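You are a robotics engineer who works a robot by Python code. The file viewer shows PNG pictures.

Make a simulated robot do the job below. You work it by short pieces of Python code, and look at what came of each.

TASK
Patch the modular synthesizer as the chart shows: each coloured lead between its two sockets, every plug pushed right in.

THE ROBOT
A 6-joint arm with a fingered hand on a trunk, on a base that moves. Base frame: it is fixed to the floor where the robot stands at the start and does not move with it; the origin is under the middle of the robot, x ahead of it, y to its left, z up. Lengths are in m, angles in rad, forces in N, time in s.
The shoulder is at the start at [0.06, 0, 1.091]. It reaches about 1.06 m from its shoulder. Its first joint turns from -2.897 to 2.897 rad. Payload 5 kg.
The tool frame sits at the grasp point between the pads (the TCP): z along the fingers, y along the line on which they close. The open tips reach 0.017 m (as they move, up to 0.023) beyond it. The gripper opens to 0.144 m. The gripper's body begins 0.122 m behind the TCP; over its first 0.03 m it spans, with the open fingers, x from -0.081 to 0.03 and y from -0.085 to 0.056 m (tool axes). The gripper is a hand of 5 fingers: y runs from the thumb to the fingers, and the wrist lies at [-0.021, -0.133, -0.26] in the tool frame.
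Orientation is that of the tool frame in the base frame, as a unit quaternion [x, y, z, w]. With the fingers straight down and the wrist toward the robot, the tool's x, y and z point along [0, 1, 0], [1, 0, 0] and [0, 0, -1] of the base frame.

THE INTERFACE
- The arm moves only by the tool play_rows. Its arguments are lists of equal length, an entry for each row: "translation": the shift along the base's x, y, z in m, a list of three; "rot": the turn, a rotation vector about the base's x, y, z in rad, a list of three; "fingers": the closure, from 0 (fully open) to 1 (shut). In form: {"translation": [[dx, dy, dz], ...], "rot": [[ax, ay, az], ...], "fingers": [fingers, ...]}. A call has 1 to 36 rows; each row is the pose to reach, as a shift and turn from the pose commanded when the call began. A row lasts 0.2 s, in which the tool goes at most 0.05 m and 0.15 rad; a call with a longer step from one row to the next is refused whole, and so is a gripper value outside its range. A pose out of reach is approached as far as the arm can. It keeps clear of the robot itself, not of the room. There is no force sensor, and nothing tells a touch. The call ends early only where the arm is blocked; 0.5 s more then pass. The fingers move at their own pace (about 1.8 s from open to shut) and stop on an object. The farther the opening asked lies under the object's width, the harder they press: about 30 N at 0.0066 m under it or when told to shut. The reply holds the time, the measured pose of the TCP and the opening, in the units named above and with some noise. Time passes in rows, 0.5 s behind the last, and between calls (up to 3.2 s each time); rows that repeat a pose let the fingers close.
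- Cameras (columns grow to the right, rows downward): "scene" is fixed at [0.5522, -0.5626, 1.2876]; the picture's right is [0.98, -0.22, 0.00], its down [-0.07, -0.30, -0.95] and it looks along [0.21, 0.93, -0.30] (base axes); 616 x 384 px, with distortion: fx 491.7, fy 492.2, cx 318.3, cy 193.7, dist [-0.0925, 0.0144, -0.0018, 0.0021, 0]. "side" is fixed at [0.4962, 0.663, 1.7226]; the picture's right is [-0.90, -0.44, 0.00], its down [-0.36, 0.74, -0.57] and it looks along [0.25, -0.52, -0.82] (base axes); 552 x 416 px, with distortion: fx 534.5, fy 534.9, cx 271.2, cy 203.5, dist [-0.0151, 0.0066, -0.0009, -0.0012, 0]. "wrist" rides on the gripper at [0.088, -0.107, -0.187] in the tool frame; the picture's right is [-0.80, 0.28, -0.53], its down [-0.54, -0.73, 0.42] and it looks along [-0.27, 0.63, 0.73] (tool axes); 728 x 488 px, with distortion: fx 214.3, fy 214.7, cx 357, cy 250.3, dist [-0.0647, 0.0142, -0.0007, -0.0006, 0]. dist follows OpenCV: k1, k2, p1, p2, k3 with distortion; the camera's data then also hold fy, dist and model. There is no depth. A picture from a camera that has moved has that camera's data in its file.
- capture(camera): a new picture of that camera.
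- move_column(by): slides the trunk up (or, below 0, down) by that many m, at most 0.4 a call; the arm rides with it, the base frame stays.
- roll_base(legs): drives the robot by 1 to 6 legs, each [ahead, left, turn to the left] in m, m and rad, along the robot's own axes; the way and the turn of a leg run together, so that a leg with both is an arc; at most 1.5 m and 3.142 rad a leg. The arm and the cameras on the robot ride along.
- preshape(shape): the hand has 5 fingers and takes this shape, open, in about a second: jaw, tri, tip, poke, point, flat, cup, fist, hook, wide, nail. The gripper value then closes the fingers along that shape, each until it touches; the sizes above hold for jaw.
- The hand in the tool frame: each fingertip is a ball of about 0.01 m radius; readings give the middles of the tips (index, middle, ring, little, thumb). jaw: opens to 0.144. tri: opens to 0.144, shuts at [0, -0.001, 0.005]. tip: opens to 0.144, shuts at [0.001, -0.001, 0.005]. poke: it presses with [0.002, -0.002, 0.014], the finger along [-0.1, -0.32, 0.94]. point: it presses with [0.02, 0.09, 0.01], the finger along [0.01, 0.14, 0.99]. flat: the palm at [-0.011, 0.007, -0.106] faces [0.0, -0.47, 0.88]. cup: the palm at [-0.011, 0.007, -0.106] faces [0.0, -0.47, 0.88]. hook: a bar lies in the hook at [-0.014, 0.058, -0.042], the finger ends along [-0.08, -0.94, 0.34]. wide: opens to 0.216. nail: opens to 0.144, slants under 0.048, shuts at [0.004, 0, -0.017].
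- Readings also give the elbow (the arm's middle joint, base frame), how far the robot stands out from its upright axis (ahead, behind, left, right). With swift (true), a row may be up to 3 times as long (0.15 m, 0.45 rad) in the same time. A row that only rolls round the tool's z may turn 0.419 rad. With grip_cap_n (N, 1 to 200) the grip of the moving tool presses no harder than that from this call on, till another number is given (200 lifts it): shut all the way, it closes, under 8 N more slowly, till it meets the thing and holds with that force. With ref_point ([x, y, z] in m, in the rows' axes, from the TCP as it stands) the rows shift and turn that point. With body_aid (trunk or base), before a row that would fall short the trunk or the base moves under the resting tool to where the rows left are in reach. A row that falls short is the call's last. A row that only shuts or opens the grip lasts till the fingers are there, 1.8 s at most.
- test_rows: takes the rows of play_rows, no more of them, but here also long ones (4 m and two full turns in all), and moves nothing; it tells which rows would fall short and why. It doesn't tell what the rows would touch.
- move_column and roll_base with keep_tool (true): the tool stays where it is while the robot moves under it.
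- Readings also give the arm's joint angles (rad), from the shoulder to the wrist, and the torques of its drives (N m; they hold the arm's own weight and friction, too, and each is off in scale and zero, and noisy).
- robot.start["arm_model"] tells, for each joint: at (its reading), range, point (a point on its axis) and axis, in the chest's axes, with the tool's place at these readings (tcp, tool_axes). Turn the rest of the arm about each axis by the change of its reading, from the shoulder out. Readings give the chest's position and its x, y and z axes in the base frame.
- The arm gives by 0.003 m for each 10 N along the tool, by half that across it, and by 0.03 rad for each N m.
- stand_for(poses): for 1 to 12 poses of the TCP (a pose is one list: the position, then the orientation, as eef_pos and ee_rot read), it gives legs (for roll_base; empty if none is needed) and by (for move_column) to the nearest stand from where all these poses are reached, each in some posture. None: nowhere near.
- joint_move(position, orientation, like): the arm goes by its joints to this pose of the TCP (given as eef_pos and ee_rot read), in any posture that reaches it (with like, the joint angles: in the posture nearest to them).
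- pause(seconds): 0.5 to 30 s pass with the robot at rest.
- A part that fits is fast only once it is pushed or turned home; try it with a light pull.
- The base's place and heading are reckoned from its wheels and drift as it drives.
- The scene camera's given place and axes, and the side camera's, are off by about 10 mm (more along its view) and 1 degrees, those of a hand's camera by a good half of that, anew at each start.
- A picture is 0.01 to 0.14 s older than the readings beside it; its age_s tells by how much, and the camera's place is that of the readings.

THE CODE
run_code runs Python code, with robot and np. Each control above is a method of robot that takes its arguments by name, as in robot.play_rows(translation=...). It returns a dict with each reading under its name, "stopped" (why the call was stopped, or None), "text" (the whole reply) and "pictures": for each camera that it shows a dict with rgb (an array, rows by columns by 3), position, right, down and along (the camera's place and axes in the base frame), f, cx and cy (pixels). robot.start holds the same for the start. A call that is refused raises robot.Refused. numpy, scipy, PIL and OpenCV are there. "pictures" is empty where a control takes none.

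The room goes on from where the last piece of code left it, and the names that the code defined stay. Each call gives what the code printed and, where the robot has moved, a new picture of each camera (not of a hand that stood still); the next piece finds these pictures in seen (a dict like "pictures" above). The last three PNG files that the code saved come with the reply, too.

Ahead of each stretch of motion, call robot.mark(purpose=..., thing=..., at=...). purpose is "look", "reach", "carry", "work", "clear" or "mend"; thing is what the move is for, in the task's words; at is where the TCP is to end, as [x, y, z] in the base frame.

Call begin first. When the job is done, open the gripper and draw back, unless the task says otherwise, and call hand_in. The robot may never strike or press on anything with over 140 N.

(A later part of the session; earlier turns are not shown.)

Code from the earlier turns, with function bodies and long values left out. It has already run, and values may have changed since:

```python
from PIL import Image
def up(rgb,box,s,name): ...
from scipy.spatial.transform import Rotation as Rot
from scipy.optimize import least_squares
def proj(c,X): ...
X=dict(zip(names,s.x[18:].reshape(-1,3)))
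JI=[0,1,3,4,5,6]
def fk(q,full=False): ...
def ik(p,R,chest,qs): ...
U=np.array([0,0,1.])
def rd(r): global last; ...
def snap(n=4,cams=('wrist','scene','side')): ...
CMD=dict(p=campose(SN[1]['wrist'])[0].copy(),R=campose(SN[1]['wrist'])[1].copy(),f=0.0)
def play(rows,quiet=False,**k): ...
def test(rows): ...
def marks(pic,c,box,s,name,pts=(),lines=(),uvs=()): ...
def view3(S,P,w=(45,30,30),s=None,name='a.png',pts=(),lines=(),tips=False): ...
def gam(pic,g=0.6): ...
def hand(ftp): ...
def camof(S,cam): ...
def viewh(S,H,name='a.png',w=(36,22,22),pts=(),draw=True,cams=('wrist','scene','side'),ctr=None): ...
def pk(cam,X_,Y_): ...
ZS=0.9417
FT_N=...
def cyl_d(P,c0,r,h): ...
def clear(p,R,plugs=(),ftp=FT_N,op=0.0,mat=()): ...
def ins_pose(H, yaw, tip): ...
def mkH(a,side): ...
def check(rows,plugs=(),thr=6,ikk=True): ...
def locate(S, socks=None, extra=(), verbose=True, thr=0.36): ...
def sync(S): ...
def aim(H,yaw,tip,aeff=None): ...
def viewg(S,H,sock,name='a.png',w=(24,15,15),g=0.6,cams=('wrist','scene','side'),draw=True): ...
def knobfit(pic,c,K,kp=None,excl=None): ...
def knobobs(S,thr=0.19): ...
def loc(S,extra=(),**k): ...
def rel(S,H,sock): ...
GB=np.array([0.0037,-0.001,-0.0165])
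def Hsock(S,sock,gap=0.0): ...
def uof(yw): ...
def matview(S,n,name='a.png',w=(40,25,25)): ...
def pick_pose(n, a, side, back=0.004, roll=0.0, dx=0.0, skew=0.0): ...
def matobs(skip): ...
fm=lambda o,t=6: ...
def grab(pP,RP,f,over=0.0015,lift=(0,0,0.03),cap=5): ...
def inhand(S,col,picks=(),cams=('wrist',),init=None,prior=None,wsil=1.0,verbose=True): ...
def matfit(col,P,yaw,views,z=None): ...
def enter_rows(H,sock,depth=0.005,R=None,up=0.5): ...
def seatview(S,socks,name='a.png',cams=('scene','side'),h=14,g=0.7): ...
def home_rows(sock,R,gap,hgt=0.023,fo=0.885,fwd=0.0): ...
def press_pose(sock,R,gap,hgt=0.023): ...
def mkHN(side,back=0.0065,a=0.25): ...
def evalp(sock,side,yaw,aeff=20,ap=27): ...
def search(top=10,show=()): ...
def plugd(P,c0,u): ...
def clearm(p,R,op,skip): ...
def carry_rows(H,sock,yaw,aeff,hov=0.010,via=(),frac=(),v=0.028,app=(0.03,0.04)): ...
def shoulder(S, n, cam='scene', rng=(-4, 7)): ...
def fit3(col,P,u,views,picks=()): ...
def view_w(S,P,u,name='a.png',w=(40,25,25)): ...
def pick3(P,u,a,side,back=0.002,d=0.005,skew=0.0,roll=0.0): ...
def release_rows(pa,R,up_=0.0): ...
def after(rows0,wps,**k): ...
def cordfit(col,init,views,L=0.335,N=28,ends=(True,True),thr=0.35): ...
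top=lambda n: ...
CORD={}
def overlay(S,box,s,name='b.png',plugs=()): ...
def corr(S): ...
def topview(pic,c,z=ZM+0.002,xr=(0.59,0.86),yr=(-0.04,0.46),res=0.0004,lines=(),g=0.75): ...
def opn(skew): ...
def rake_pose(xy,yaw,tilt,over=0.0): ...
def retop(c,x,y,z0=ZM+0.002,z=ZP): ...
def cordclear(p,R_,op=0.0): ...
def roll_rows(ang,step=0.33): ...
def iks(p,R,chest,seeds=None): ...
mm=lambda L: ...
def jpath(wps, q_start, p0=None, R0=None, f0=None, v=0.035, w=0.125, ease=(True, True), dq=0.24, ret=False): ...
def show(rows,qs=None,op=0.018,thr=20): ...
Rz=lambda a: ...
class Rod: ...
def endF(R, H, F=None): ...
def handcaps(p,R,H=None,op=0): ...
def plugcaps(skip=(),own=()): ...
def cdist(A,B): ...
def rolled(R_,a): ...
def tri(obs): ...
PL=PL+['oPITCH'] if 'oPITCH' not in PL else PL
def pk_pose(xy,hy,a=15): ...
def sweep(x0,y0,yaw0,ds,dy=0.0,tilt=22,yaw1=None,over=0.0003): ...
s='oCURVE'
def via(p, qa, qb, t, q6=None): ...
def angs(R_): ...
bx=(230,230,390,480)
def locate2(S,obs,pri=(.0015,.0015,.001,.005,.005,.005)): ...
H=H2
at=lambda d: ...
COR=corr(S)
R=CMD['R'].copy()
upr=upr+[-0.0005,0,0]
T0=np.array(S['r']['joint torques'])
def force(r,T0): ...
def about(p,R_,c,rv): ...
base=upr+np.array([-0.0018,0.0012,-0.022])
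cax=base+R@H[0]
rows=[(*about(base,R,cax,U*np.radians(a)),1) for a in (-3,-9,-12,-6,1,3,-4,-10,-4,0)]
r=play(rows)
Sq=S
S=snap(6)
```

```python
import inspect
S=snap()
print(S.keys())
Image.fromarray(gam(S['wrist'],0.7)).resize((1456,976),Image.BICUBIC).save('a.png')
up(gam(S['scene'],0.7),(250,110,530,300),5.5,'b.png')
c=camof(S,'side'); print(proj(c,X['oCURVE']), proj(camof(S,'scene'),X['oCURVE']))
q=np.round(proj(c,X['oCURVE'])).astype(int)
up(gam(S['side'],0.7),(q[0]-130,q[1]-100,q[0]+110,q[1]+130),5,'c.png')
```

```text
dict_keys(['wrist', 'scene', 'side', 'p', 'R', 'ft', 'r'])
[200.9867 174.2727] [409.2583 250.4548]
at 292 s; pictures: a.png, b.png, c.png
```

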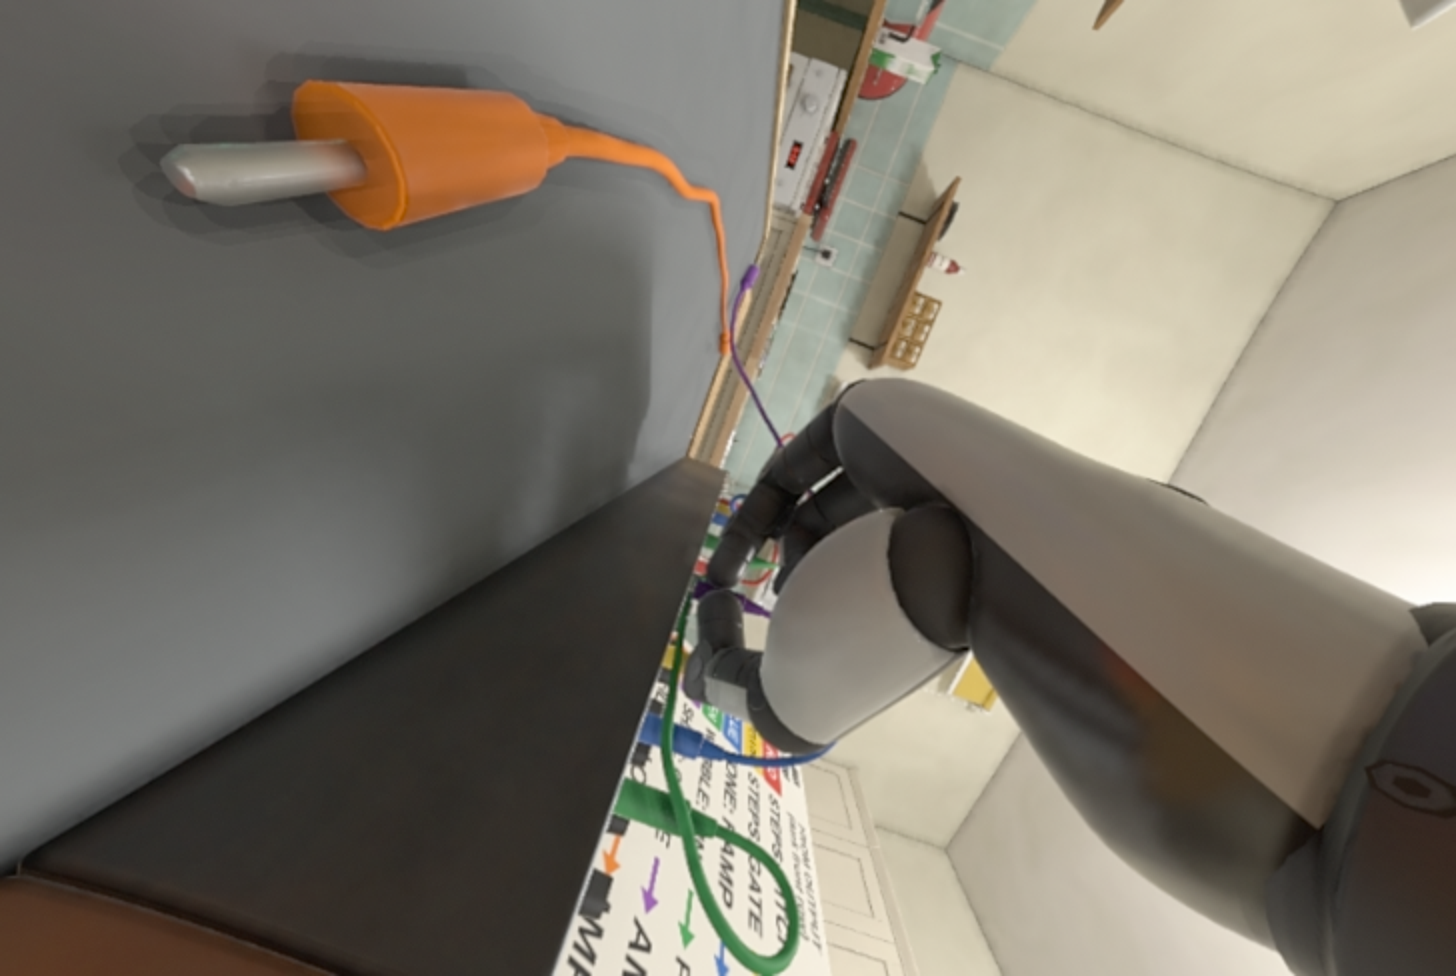

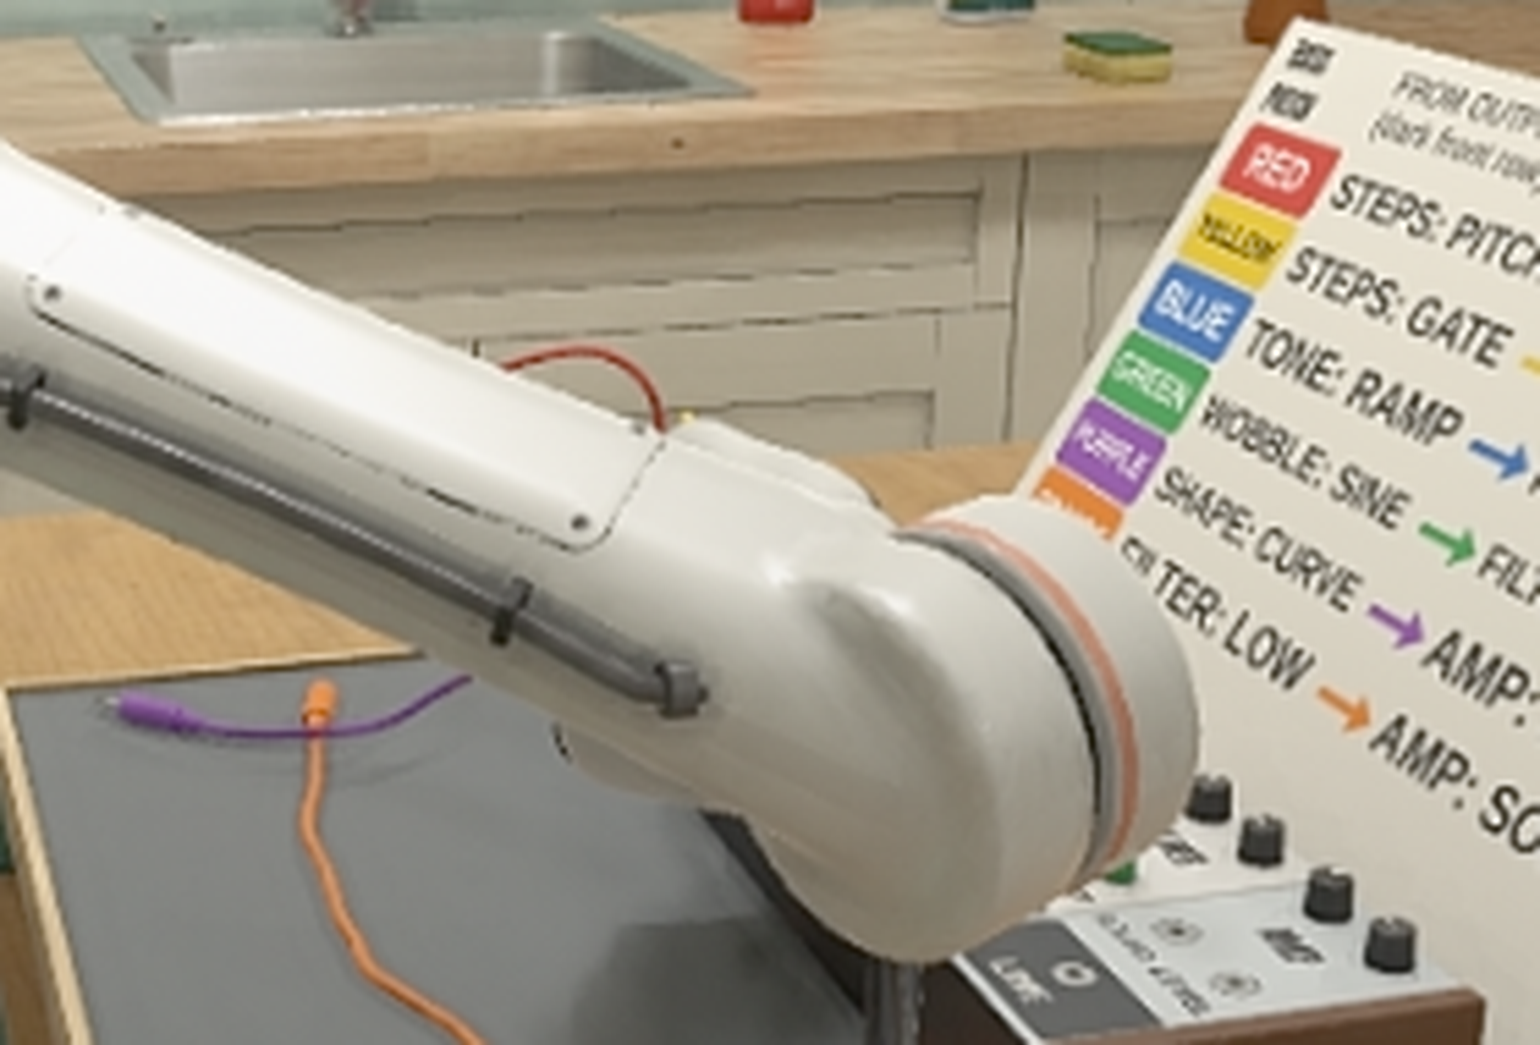

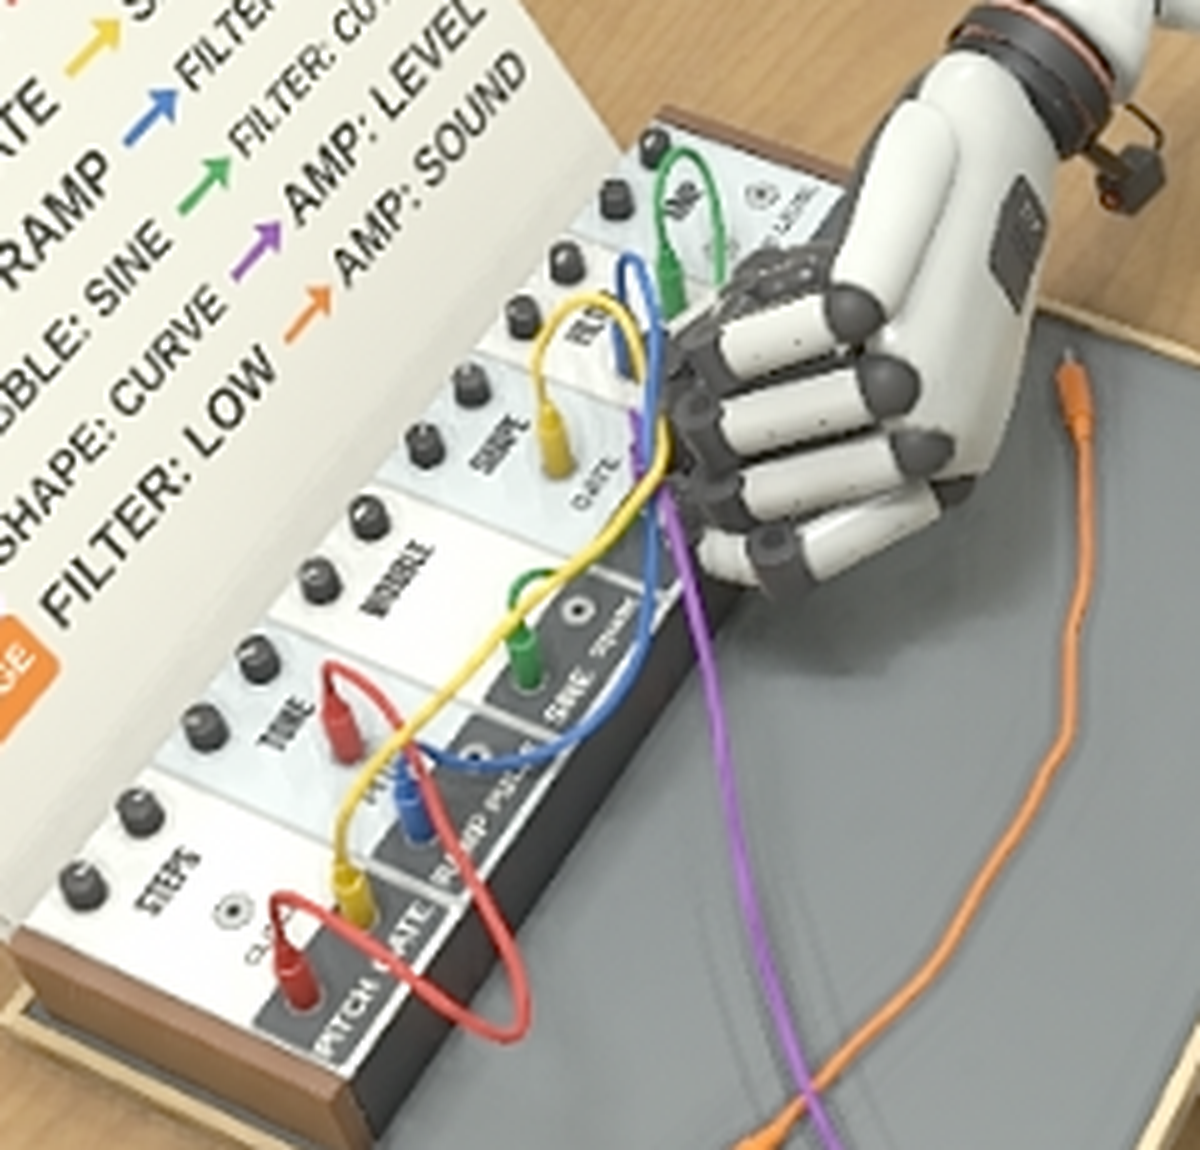

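```python
np.set_printoptions(suppress=True,linewidth=160)
print({k:np.round(v,4).tolist() for k,v in X.items()})
print(((CORD['green']-[0,0,ZS])*1e3).round(1))
print('blue',((CORD['blue']-[0,0,ZS])*1e3).round(0)[::2])
print('yellow',((CORD['yellow']-[0,0,ZS])*1e3).round(0)[::2])
up(gam(S['wrist'],0.5),(325,270,395,330),18,'a.png')
print(CMD['p'],S['p'],upr,H,COR,S['ft'])
```

```text
{'oPITCH': [0.8699, 0.4021, 0.9417], 'oGATE': [0.8702, 0.3691, 0.9416], 'iCLOCK': [0.9102, 0.3858, 0.9417], 'oRAMP': [0.8704, 0.3323, 0.9417], 'oPULSE': [0.8704, 0.2992, 0.9416], 'iPITCH': [0.9103, 0.3159, 0.9417], 'oSINE': [0.8706, 0.2622, 0.9416], 'oSQUARE': [0.8706, 0.2293, 0.9416], 'oCURVE': [0.8709, 0.1759, 0.9417], 'iGATE': [0.911, 0.176, 0.9417], 'oLOW': [0.8709, 0.1225, 0.9416], 'oHIGH': [0.8711, 0.0896, 0.9417], 'iFSOUND': [0.911, 0.1227, 0.9417], 'iCUTOFF': [0.9113, 0.0897, 0.9416], 'oLINE': [0.8713, 0.0362, 0.9417], 'iASOUND': [0.9114, 0.0528, 0.9417], 'iLEVEL': [0.9114, 0.0198, 0.9417], 'trayL': [0.605, 0.439, 0.8955], 'trayR': [0.6063, -0.0199, 0.895], 'orangeL': [0.8244, 0.3929, 0.8986], 'redL': [0.7985, 0.3947, 0.8986], 'greenL': [0.758, 0.3979, 0.8984], 'yellowL': [0.7002, 0.3871, 0.8988], 'purpleL': [0.6638, 0.3878, 0.8985], 'blueL': [0.6349, 0.3971, 0.8989], 'orangeR': [0.8251, 0.0256, 0.8986], 'redR': [0.8032, 0.028, 0.8987], 'greenR': [0.7603, 0.0295, 0.8991], 'yellowR': [0.701, 0.0199, 0.8991], 'purpleR': [0.6641, 0.0184, 0.8986], 'blueR': [0.6257, 0.0286, 0.8985], 'chartTL': [1.1386, 0.4093, 1.1438], 'arrR': [1.1088, 0.1478, 1.0936], 'arrO': [1.0296, 0.1475, 0.9553], 'arrB': [1.0769, 0.1476, 1.0381]}
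[[910.9  89.8  35.1]
 [911.8  89.8  46.6]
 [913.9  86.1  56.9]
 [915.9  78.1  63.2]
 [916.5  67.9  63.2]
 [915.1  59.9  56.9]
 [911.6  57.   47.2]
 [907.3  59.5  37.3]
 [902.8  65.4  28.9]
 [898.3  73.1  21.9]
 [894.3  81.6  15.8]
 [890.5  90.6  10.4]
 [886.7 100.3   6.4]
 [883.2 110.6   4.1]
 [879.9 121.2   3. ]
 [877.2 132.    2.4]
 [875.4 143.    2.3]
 [874.6 154.3   2.2]
 [874.3 165.6   2.2]
 [874.1 176.7   3. ]
 [874.1 187.7   5.3]
 [873.4 198.4   9.4]
 [871.7 208.6  15. ]
 [869.6 218.5  21.2]
 [868.4 228.4  27.5]
 [868.3 239.   32.7]
 [868.9 250.5  35.2]
 [870.  261.5  35. ]]
blue [[911. 122.  35.]
 [907. 124.  58.]
 [894. 131.  76.]
 [877. 145.  83.]
 [862. 162.  83.]
 [849. 182.  79.]
 [836. 200.  70.]
 [827. 216.  55.]
 [824. 231.  38.]
 [826. 249.  25.]
 [832. 270.  16.]
 [843. 290.  12.]
 [858. 308.  16.]
 [868. 327.  26.]]
yellow [[911. 176.  35.]
 [911. 173.  57.]
 [898. 168.  76.]
 [877. 165.  84.]
 [855. 171.  79.]
 [838. 187.  78.]
 [830. 209.  81.]
 [831. 232.  81.]
 [836. 255.  81.]
 [843. 277.  81.]
 [851. 299.  76.]
 [859. 319.  66.]
 [868. 338.  53.]
 [870. 358.  40.]]
[0.8761 0.1853 0.9488] [0.8771 0.1833 0.9557] [0.8779 0.1841 0.9708] (array([ 0.0061, -0.0016, -0.0095]), array([ 0.9628, -0.0068,  0.2702])) [-0.0024  0.0011 -0.0009] [[ 0.0054  0.0099 -0.0165]
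 [-0.0125 -0.0031 -0.0842]
 [-0.035  -0.0069 -0.0936]
 [-0.0532 -0.0078 -0.0995]
 [ 0.0019 -0.0145 -0.017 ]]
at 292 s; pictures: a.png
```

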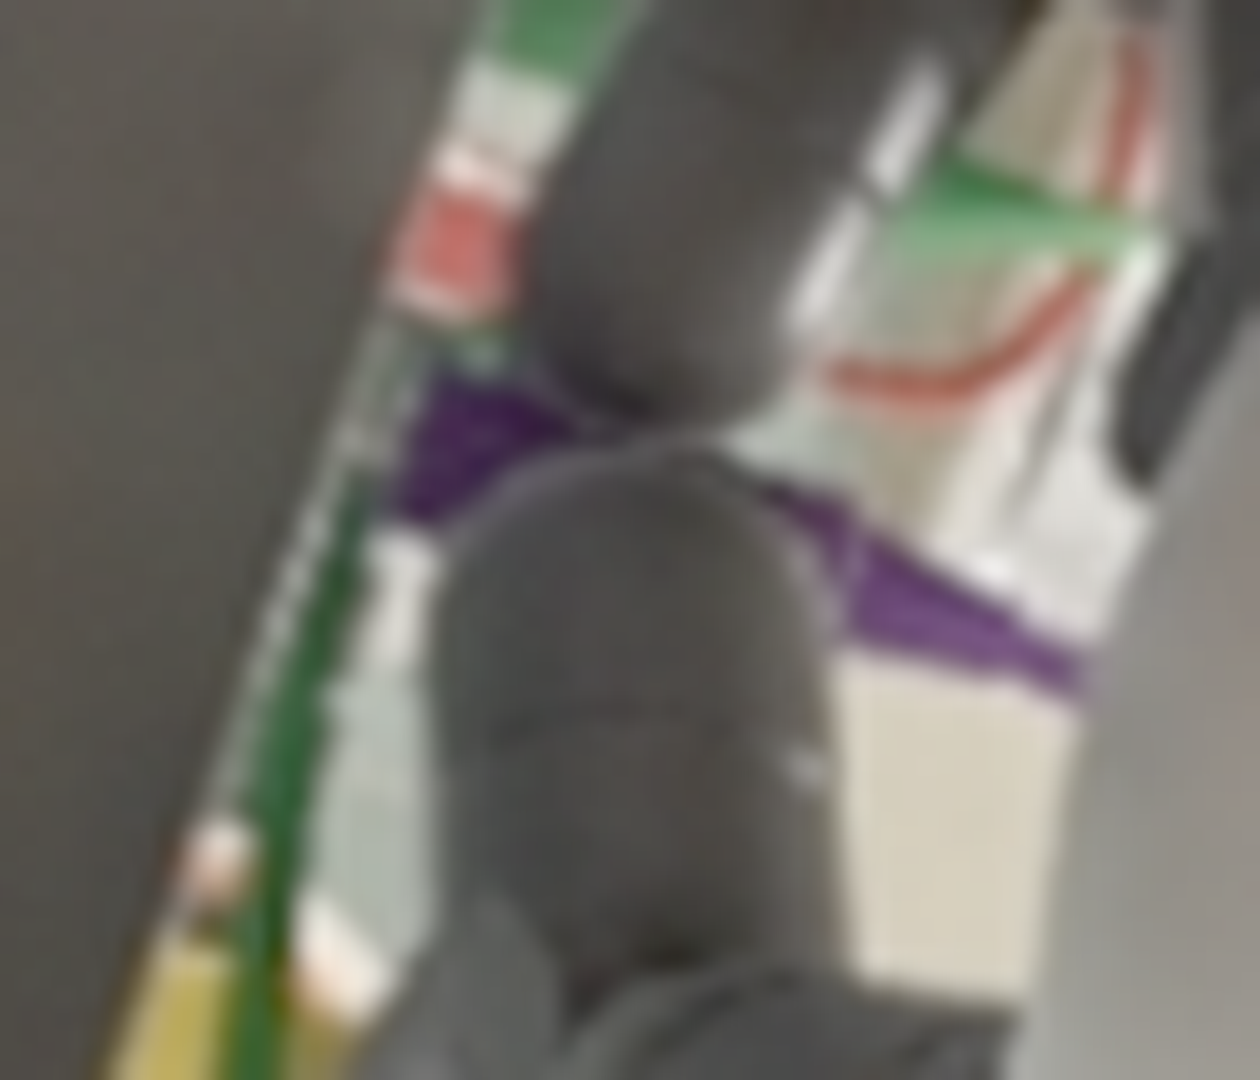

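```python
print(robot.start['arm_model'].keys() if isinstance(robot.start['arm_model'],dict) else '')
qn=np.array(last['joint angles']); chp=np.array(last['chest position']); print(qn,chp,last['joint torques'])
plugs=['iCUTOFF','oSINE','iFSOUND','oRAMP','iGATE','oGATE','iPITCH','oPITCH']
q=qn.copy()
for yaw in (130,120,110,100,90,80,75,70,65,60):
    p_,R_=aim(H,yaw,X['oCURVE']+[0,0,0.0045-0.014],21)
    q,e=ik(p_,R_,chp,q)
    cl=clear(p_,R_,plugs); cc=cordclear(p_,R_)
    print(yaw,q[JI].round(2),round(e,4),{k:(float(v[0]),v[1]) for k,v in cl.items() if v[0]<12},cc)
    hd=hand(S['ft']); print('    ',{k:((p_+R_@hd[k][j]-[0,0,ZS])*1e3).round(0).tolist() for k,j in (('i3',0),('i2',0),('i1',0),('m2',1),('r2',1),('l2',1),('cam',0))})
```

```text
dict_keys(['at', 'range', 'point', 'axis', 'slides', 'tcp', 'tool_axes'])
[0.572 0.646 0.    1.241 0.34  2.283 2.115] [0.176  0.2774 0.9004] [-3.11, -25.45, -0.57, -10.11, 0.45, 1.33, 0.81]
130 [0.56 0.65 1.22 0.34 2.29 2.13] 0.0 {'iFSOUND': (5.5, 'tj')} {'blue': (-4.3, 'r1'), 'green': (8.8, 't3'), 'red': (126.0, 'i2'), 'yellow': (-6.6, 'r2')}
     {'i3': [861.0, 182.0, 21.0], 'i2': [841.0, 194.0, 20.0], 'i1': [806.0, 191.0, 27.0], 'm2': [823.0, 196.0, 50.0], 'r2': [832.0, 192.0, 74.0], 'l2': [835.0, 180.0, 99.0], 'cam': [791.0, -28.0, 4.0]}
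120 [0.57 0.52 1.43 0.56 2.02 2.28] 0.0 {'case': (11.9, 'i2')} {'blue': (-7.9, 'r2'), 'green': (8.8, 't3'), 'red': (117.6, 'm1'), 'yellow': (-7.8, 'r2')}
     {'i3': [862.0, 184.0, 21.0], 'i2': [845.0, 199.0, 20.0], 'i1': [810.0, 202.0, 27.0], 'm2': [827.0, 204.0, 50.0], 'r2': [836.0, 198.0, 74.0], 'l2': [836.0, 186.0, 99.0], 'cam': [757.0, -11.0, 4.0]}
110 [0.57 0.39 1.61 0.75 1.78 2.39] 0.0 {'case': (11.9, 'i2')} {'blue': (-10.1, 'r2'), 'green': (7.5, 'i3'), 'red': (108.8, 'm1'), 'yellow': (-9.2, 'r1')}
     {'i3': [863.0, 185.0, 21.0], 'i2': [849.0, 204.0, 20.0], 'i1': [815.0, 213.0, 27.0], 'm2': [832.0, 211.0, 50.0], 'r2': [840.0, 204.0, 74.0], 'l2': [839.0, 192.0, 99.0], 'cam': [726.0, 11.0, 4.0]}
100 [0.55 0.28 1.78 0.93 1.54 2.49] 0.0 {'case': (11.9, 'i2')} {'blue': (-11.0, 'm1'), 'green': (5.1, 'i3'), 'red': (100.6, 'm1'), 'yellow': (-8.5, 'r2')}
     {'i3': [865.0, 186.0, 21.0], 'i2': [854.0, 207.0, 20.0], 'i1': [823.0, 222.0, 27.0], 'm2': [839.0, 217.0, 50.0], 'r2': [846.0, 209.0, 74.0], 'l2': [842.0, 197.0, 99.0], 'cam': [699.0, 39.0, 4.0]}
90 [0.51 0.17 1.92 1.13 1.31 2.57] 0.0 {'case': (11.9, 'i2')} {'blue': (-7.4, 'r2'), 'green': (-0.9, 'i2'), 'red': (93.4, 'm1'), 'yellow': (-9.9, 'r1')}
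     {'i3': [867.0, 187.0, 21.0], 'i2': [860.0, 209.0, 20.0], 'i1': [831.0, 229.0, 27.0], 'm2': [847.0, 222.0, 50.0], 'r2': [852.0, 213.0, 74.0], 'l2': [846.0, 202.0, 99.0], 'cam': [678.0, 71.0, 4.0]}
80 [0.46 0.08 2.03 1.33 1.06 2.62] 0.0 {'case': (11.9, 'i2')} {'blue': (-10.9, 'i1'), 'green': (-6.6, 'i2'), 'red': (85.9, 'i1'), 'yellow': (-8.1, 'r3')}
     {'i3': [869.0, 188.0, 21.0], 'i2': [866.0, 211.0, 20.0], 'i1': [841.0, 235.0, 27.0], 'm2': [855.0, 226.0, 50.0], 'r2': [858.0, 216.0, 74.0], 'l2': [851.0, 206.0, 99.0], 'cam': [663.0, 106.0, 4.0]}
75 [0.42 0.04 2.08 1.45 0.93 2.64] 0.0 {'case': (11.9, 'i2')} {'blue': (-7.8, 'r2'), 'green': (-8.1, 'i2'), 'red': (82.2, 'i1'), 'yellow': (-8.8, 'r3')}
     {'i3': [870.0, 188.0, 21.0], 'i2': [869.0, 211.0, 20.0], 'i1': [846.0, 238.0, 27.0], 'm2': [860.0, 227.0, 50.0], 'r2': [862.0, 217.0, 74.0], 'l2': [854.0, 207.0, 99.0], 'cam': [658.0, 124.0, 4.0]}
70 [0.37 0.   2.12 1.58 0.8  2.64] 0.0 {'case': (11.9, 'i2'), 'oSINE': (11.0, 'i1')} {'blue': (-8.6, 'r2'), 'green': (-9.7, 'i2'), 'red': (78.8, 'i1'), 'yellow': (-9.1, 'r3')}
     {'i3': [871.0, 188.0, 21.0], 'i2': [872.0, 211.0, 20.0], 'i1': [852.0, 240.0, 27.0], 'm2': [864.0, 228.0, 50.0], 'r2': [866.0, 217.0, 74.0], 'l2': [857.0, 209.0, 99.0], 'cam': [654.0, 143.0, 4.0]}
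65 [ 0.32 -0.03  2.15  1.74  0.67  2.62] 0.0 {'case': (11.9, 'i2'), 'oSINE': (6.7, 'i1')} {'blue': (-8.1, 'r3'), 'green': (-9.2, 'i2'), 'red': (74.8, 'm1'), 'yellow': (-9.2, 'r3')}
     {'i3': [872.0, 188.0, 21.0], 'i2': [875.0, 211.0, 20.0], 'i1': [858.0, 241.0, 27.0], 'm2': [869.0, 228.0, 50.0], 'r2': [869.0, 218.0, 74.0], 'l2': [859.0, 210.0, 99.0], 'cam': [652.0, 162.0, 4.0]}
60 [ 0.27 -0.05  2.17  1.93  0.55  2.56] 0.0 {'case': (11.9, 'i2'), 'oSINE': (3.8, 'i1')} {'blue': (-8.9, 'r3'), 'green': (-6.9, 'i2'), 'red': (68.3, 'm1'), 'yellow': (-10.2, 'r3')}
     {'i3': [873.0, 188.0, 21.0], 'i2': [878.0, 210.0, 20.0], 'i1': [863.0, 242.0, 27.0], 'm2': [873.0, 228.0, 50.0], 'r2': [873.0, 218.0, 74.0], 'l2': [862.0, 211.0, 99.0], 'cam': [652.0, 181.0, 4.0]}
at 292 s; pictures: none, as the robot has not moved
```

```python
s='oCURVE'; R=CMD['R'].copy()
tgt=upr+[-0.0008,0.0005,-0.0115]
robot.mark(purpose='mend',thing='purple plug in SHAPE: CURVE',at=tgt.tolist())
p0=CMD['p'].copy()
r=play([(p0+(tgt-p0)*k,R,1.0) for k in (0.35,0.75,1.0)])
print(force(r,T0))
S=snap()
up(gam(S['wrist'],0.5),(325,270,395,330),18,'a.png')
print(S['p']+COR, S['p']+COR+S['R']@GB-X[s])
```

```text
t 292.6 rows 3 pos [0.8774 0.1822 0.9586] err mm [ 0.3 -2.4 -0.7] rot err [-0.003 -0.001  0.001] open 0.0009 idx [ 0.0046  0.0089 -0.0164] thumb [ 0.0038 -0.014  -0.0168] q [0.572, 0.644, 0.0, 1.232, 0.337, 2.288, 2.126] chest [0.1765, 0.2775, 0.9003]
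[ 1.1206 -2.8592 -4.0922]
[0.875  0.1833 0.9577] [-0.0082 -0.0041  0.0186]
at 293 s; pictures: scene, wrist, side, a.png
```

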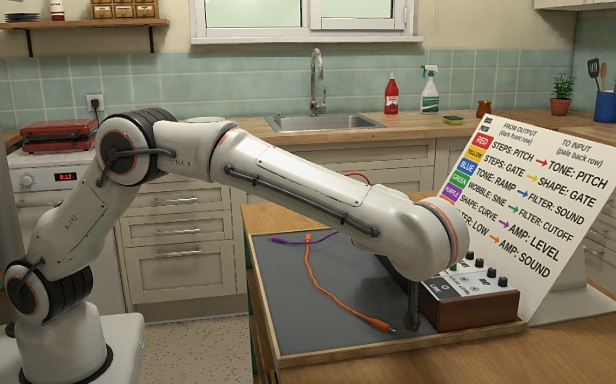

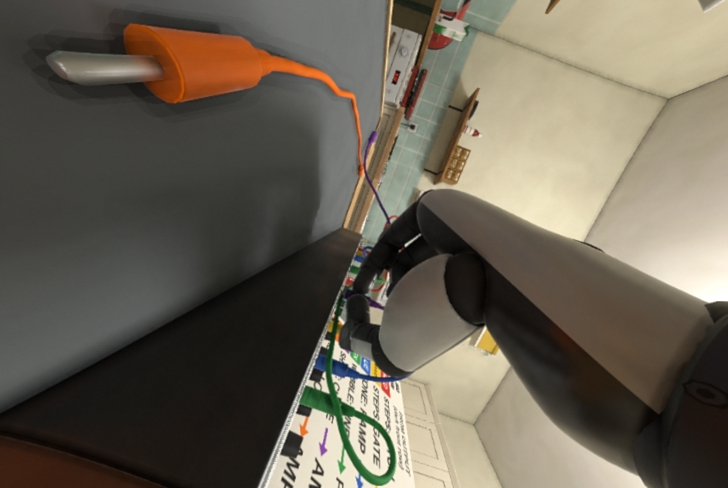

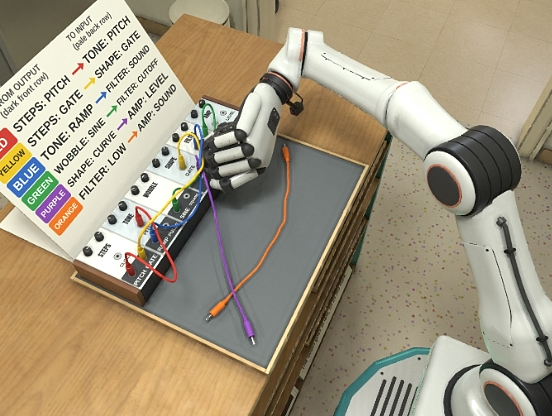

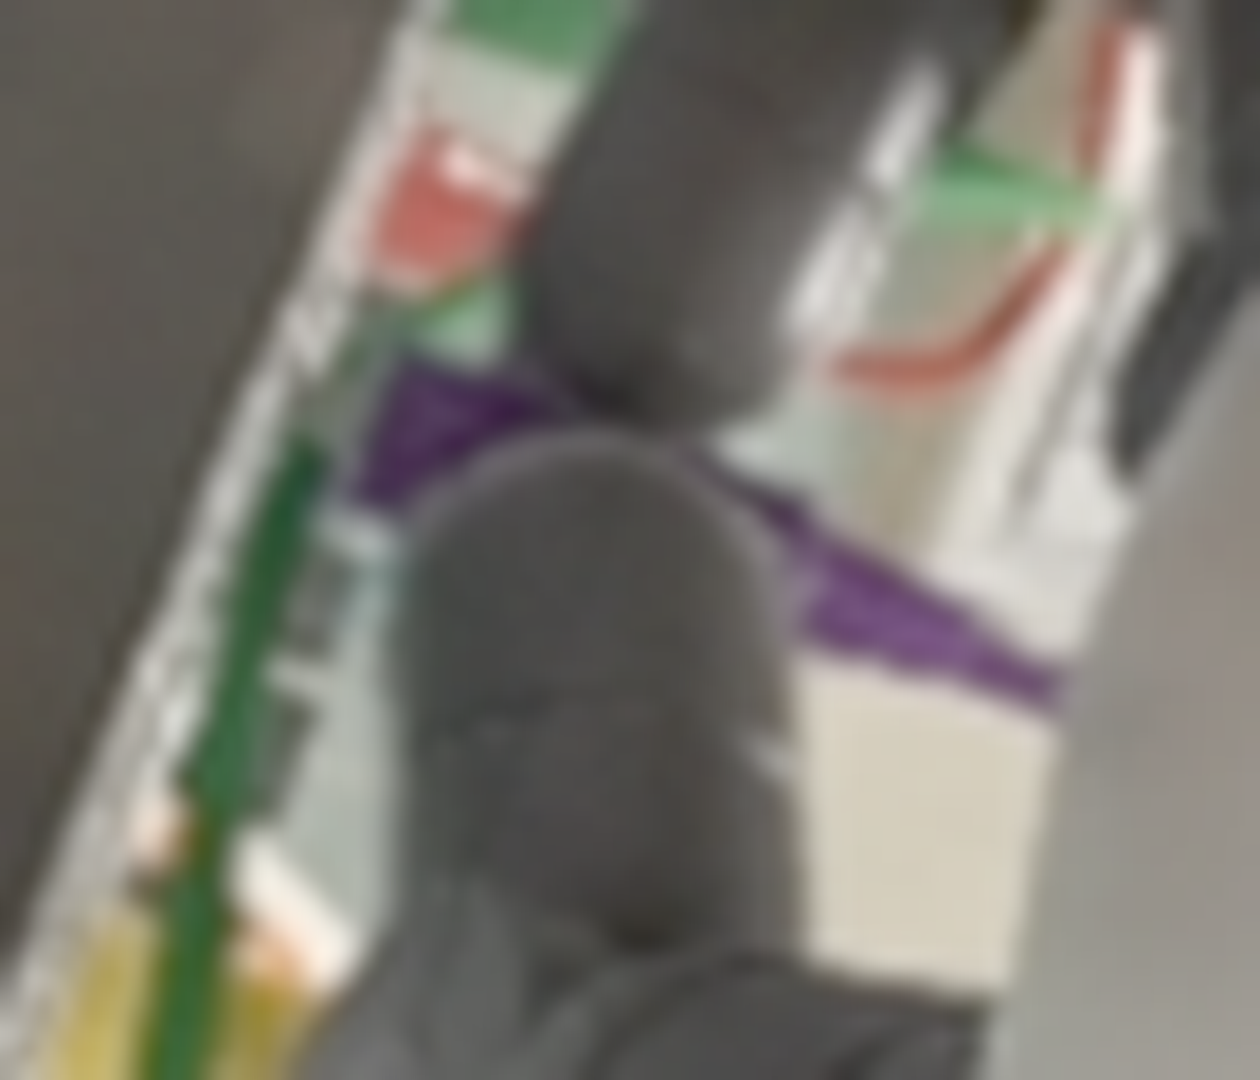

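```python
from scipy.interpolate import CubicSpline
G0=CORD['green'].copy(); G0[:,2]=np.maximum(G0[:,2],ZS+0.00175)
L0=np.linalg.norm(np.diff(G0,axis=0),axis=1)
def segd(Q,a,b):
    t=np.clip((Q-a)@(b-a)/max((b-a)@(b-a),1e-12),0,1); return np.linalg.norm(Q-a-t[:,None]*(b-a),axis=1)
def rod(P,caps,G0=G0,stick=0.0):
    L0=np.linalg.norm(np.diff(G0,axis=0),axis=1); Pp=P.copy()
    def f(x):
        P=np.r_[G0[:1],x.reshape(-1,3)*1e-3,G0[-1:]]; D=(P-G0)*1e3; De=np.r_[D[:1],D,D[-1:]]
        Q=np.r_[P,(P[1:]+P[:-1])/2]
        o=[np.diff(De,2,axis=0).ravel(),10*(np.linalg.norm(np.diff(P,axis=0),axis=1)-L0)*1e3,5*np.minimum(P[:,2]-ZS-0.00175,0)*1e3]
        for a,b,r_ in caps: o.append(3*np.minimum(segd(Q,a,b)-r_-0.00175,0)*1e3)
        o.append(stick*((P-Pp)*1e3).ravel())
        return np.concatenate(o)
    x=least_squares(f,P[1:-1].ravel()*1e3,max_nfev=25).x
    return np.r_[G0[:1],x.reshape(-1,3)*1e-3,G0[-1:]]
def hcaps(p,R_,op=0.0,keys=('i3','i2','i1','t3','tj','m3','m2')):
    f=np.array(FT_N,float).copy(); f[0,1]+=op/2; f[4,1]-=op/2
    return [(p+R_@a,p+R_@b,r_) for k,(a,b,r_) in hand(f).items() if k in keys]
def gat(P,y=0.176):
    Q=P[8:]; return [round(float(np.interp(y,Q[:,1],Q[:,k])-o)*1e3,1) for k,o in ((0,X['oCURVE'][0]),(2,ZS))]
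Rz=lambda d:Rot.from_euler('z',d,degrees=True).as_matrix()
Rc=CMD['R'].copy()
print('tool y',Rc[:,1],'tool z',Rc[:,2])
for roll,h in ((0,0.020),(-4,0.019),(-6,0.0185)):
    P=G0.copy(); out=[]
    for yaw in (110,100,95,90,85,80,75,70):
        R_=rolled(Rz(yaw-130)@Rc,roll); p_=press_pose(s,R_,0,h); P=rod(P,hcaps(p_,R_),stick=0.01)
        out.append((yaw,gat(P)))
    cl=clear(p_,R_,plugs); print(roll,h,out,{k:(float(v[0]),v[1]) for k,v in cl.items() if v[0]<12})
```

```text
tool y [-0.6377  0.7702  0.0057] tool z [ 0.7173  0.5966 -0.3598]
0 0.02 [(110, [3.2, 3.0]), (100, [3.2, 3.0]), (95, [5.0, 2.5]), (90, [9.3, 2.5]), (85, [13.7, 2.3]), (80, [18.1, 2.2]), (75, [22.4, 2.1]), (70, [26.0, 2.0])] {'case': (9.8, 'i2'), 'oSINE': (10.3, 'i1')}
-4 0.019 [(110, [3.2, 3.0]), (100, [3.2, 3.0]), (95, [5.4, 2.5]), (90, [9.1, 2.7]), (85, [13.4, 3.2]), (80, [17.6, 3.8]), (75, [21.4, 4.5]), (70, [23.3, 7.0])] {'case': (6.4, 'i2'), 'oSINE': (10.1, 'i1')}
-6 0.0185 [(110, [3.2, 3.0]), (100, [3.5, 2.9]), (95, [6.1, 2.4]), (90, [9.0, 2.6]), (85, [12.3, 3.5]), (80, [15.4, 4.7]), (75, [18.5, 6.0]), (70, [20.1, 8.7])] {'case': (4.6, 'i2'), 'oSINE': (10.0, 'i1')}
at 293 s; pictures: none, as the robot has not moved
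```

```python
off0=CMD['p']+Rc@GB-X[s]; off1=np.array([0,0,0.0195]); print(off0)
rows=[(CMD['p'].copy(),Rc,0.92),(CMD['p'].copy(),Rc,0.865)]
ks=np.cumsum([0.4,0.8,1,1,1,1,1,0.8,0.5,0.25]); ks/=ks[-1]
for k in ks:
    R_=rolled(Rz(-46*k)@Rc,-2*k); o=Rz(-46*k)@(off0-off1)*max(0,1-k*1.5)+off1
    rows.append((X[s]+o-R_@GB,R_,0.865))
check(rows,plugs,thr=10); test(rows)
robot.mark(purpose='mend',thing='green lead under the purple plug',at=rows[-1][0].tolist())
r=play(rows)
S=snap()
view3(S,X[s]+[0,0,0.012],w=(45,35,40),name='a.png')
```

```text
[-0.006  -0.0027  0.0201]
rows 12 near {'iFSOUND': (8.3, 'tj', 0), 'case': (8.1, 'i2', 10)}
q end [0.47 0.11 1.98 1.24 1.12 2.61 0.  ] min|q6| 1.12 max step [0.02 0.08 0.11 0.12 0.15 0.08] ikerr 0.0
every row is in reach
fingertips at the last pose, as now bent (base frame): [[0.873, 0.186, 0.961], [0.815, 0.182, 1.002], [0.815, 0.179, 1.026], [0.815, 0.178, 1.046], [0.87, 0.163, 0.963]]
t 296.5 rows 12 pos [0.8884 0.174  0.9609] err mm [ 0.8 -0.9  2.2] rot err [-0.004  0.004  0.001] open 0.0189 idx [ 0.0046  0.0206 -0.0158] thumb [ 0.0024 -0.0205 -0.0187] q [0.476, 0.113, 0.0, 1.974, 1.229, 1.124, 2.621] chest [0.1763, 0.2791, 0.9006]
at 297 s; pictures: scene, wrist, side, a.png
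```

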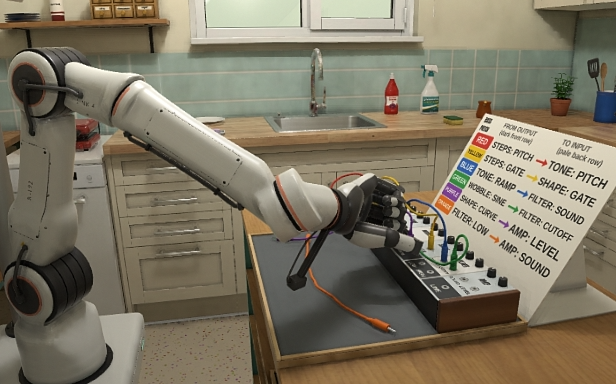

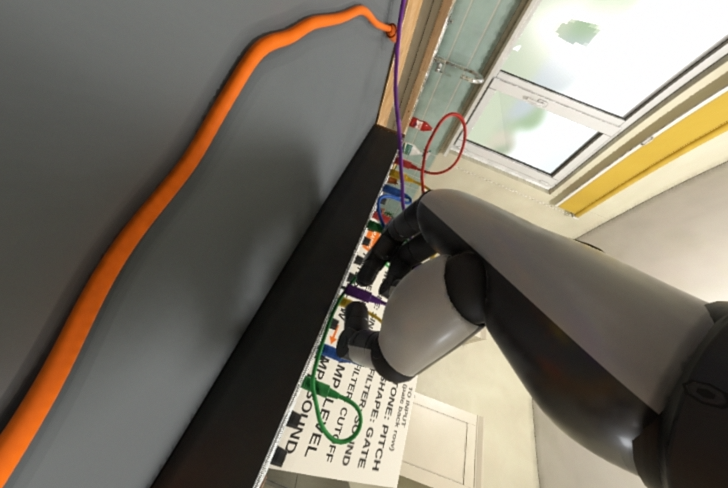

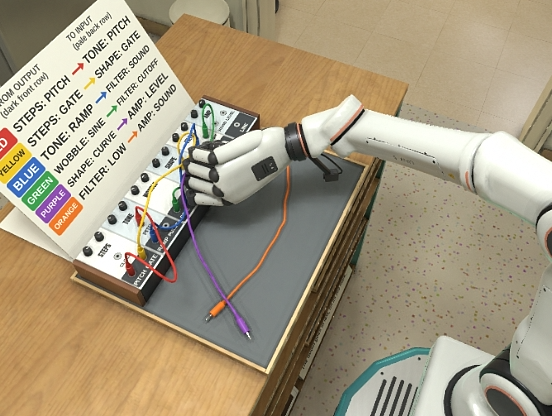

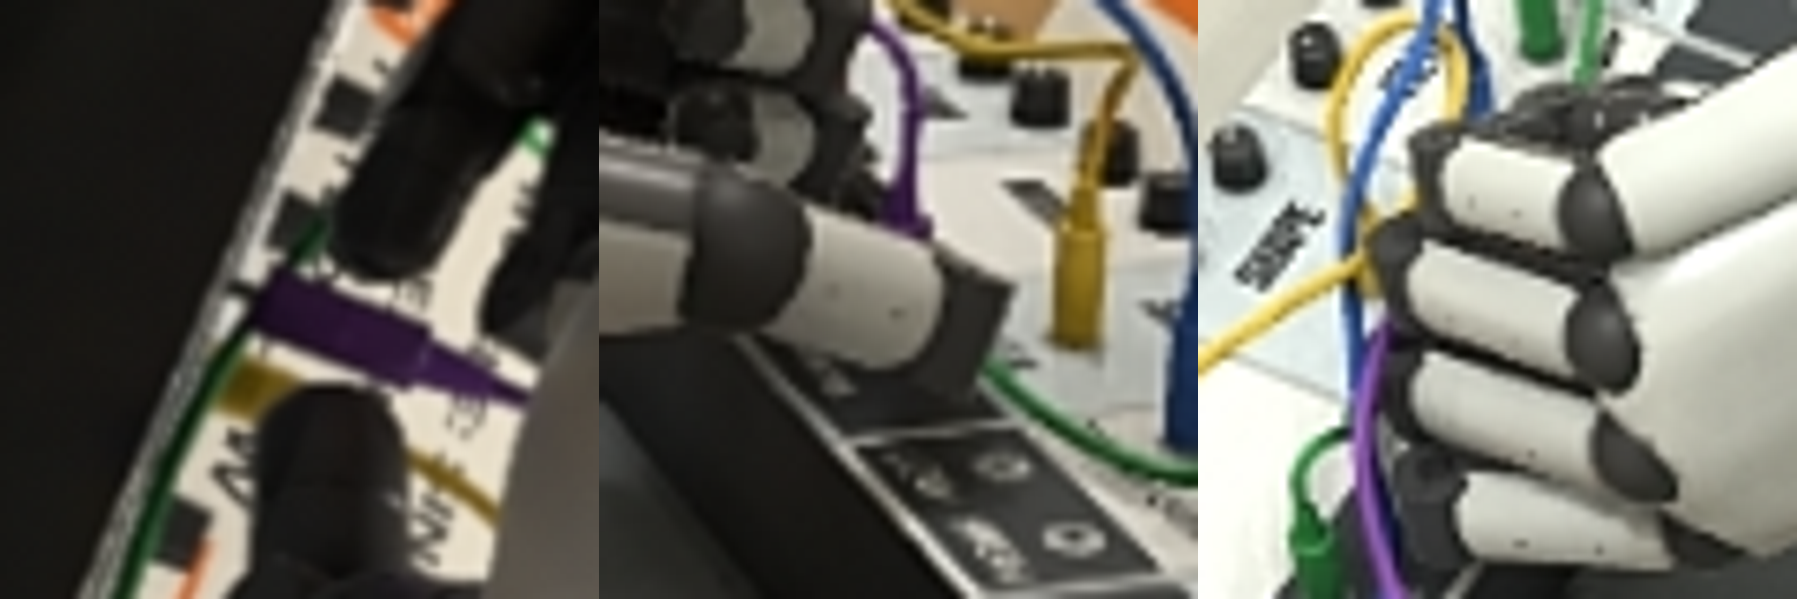

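```python
c=camof(S,'scene'); b1=(385,205,475,285)
ls=[np.array([[X[s][0]+d,y,ZS+0.002] for y in np.linspace(0.10,0.2,5)]) for d in (0.0,0.010,0.020)]
im=marks(dict(rgb=gam(S['scene'],0.6)),c,b1,11,None,lines=ls,pts=[X[s],X['oLOW']])
im0=marks(dict(rgb=gam(S['scene'],0.6)),c,b1,11,None)
Image.fromarray(np.concatenate([im0,im],1)).save('a.png')
bx=(285,230,405,420); cw=camof(S,'wrist')
marks(dict(rgb=gam(S['wrist'],0.5)),cw,bx,7,'b.png',pts=[X[n]+[0,0,h] for n in ('iCUTOFF','iFSOUND','iGATE','oSINE','oCURVE') for h in (0,0.026)])
```

```text
at 297 s; pictures: a.png, b.png
```

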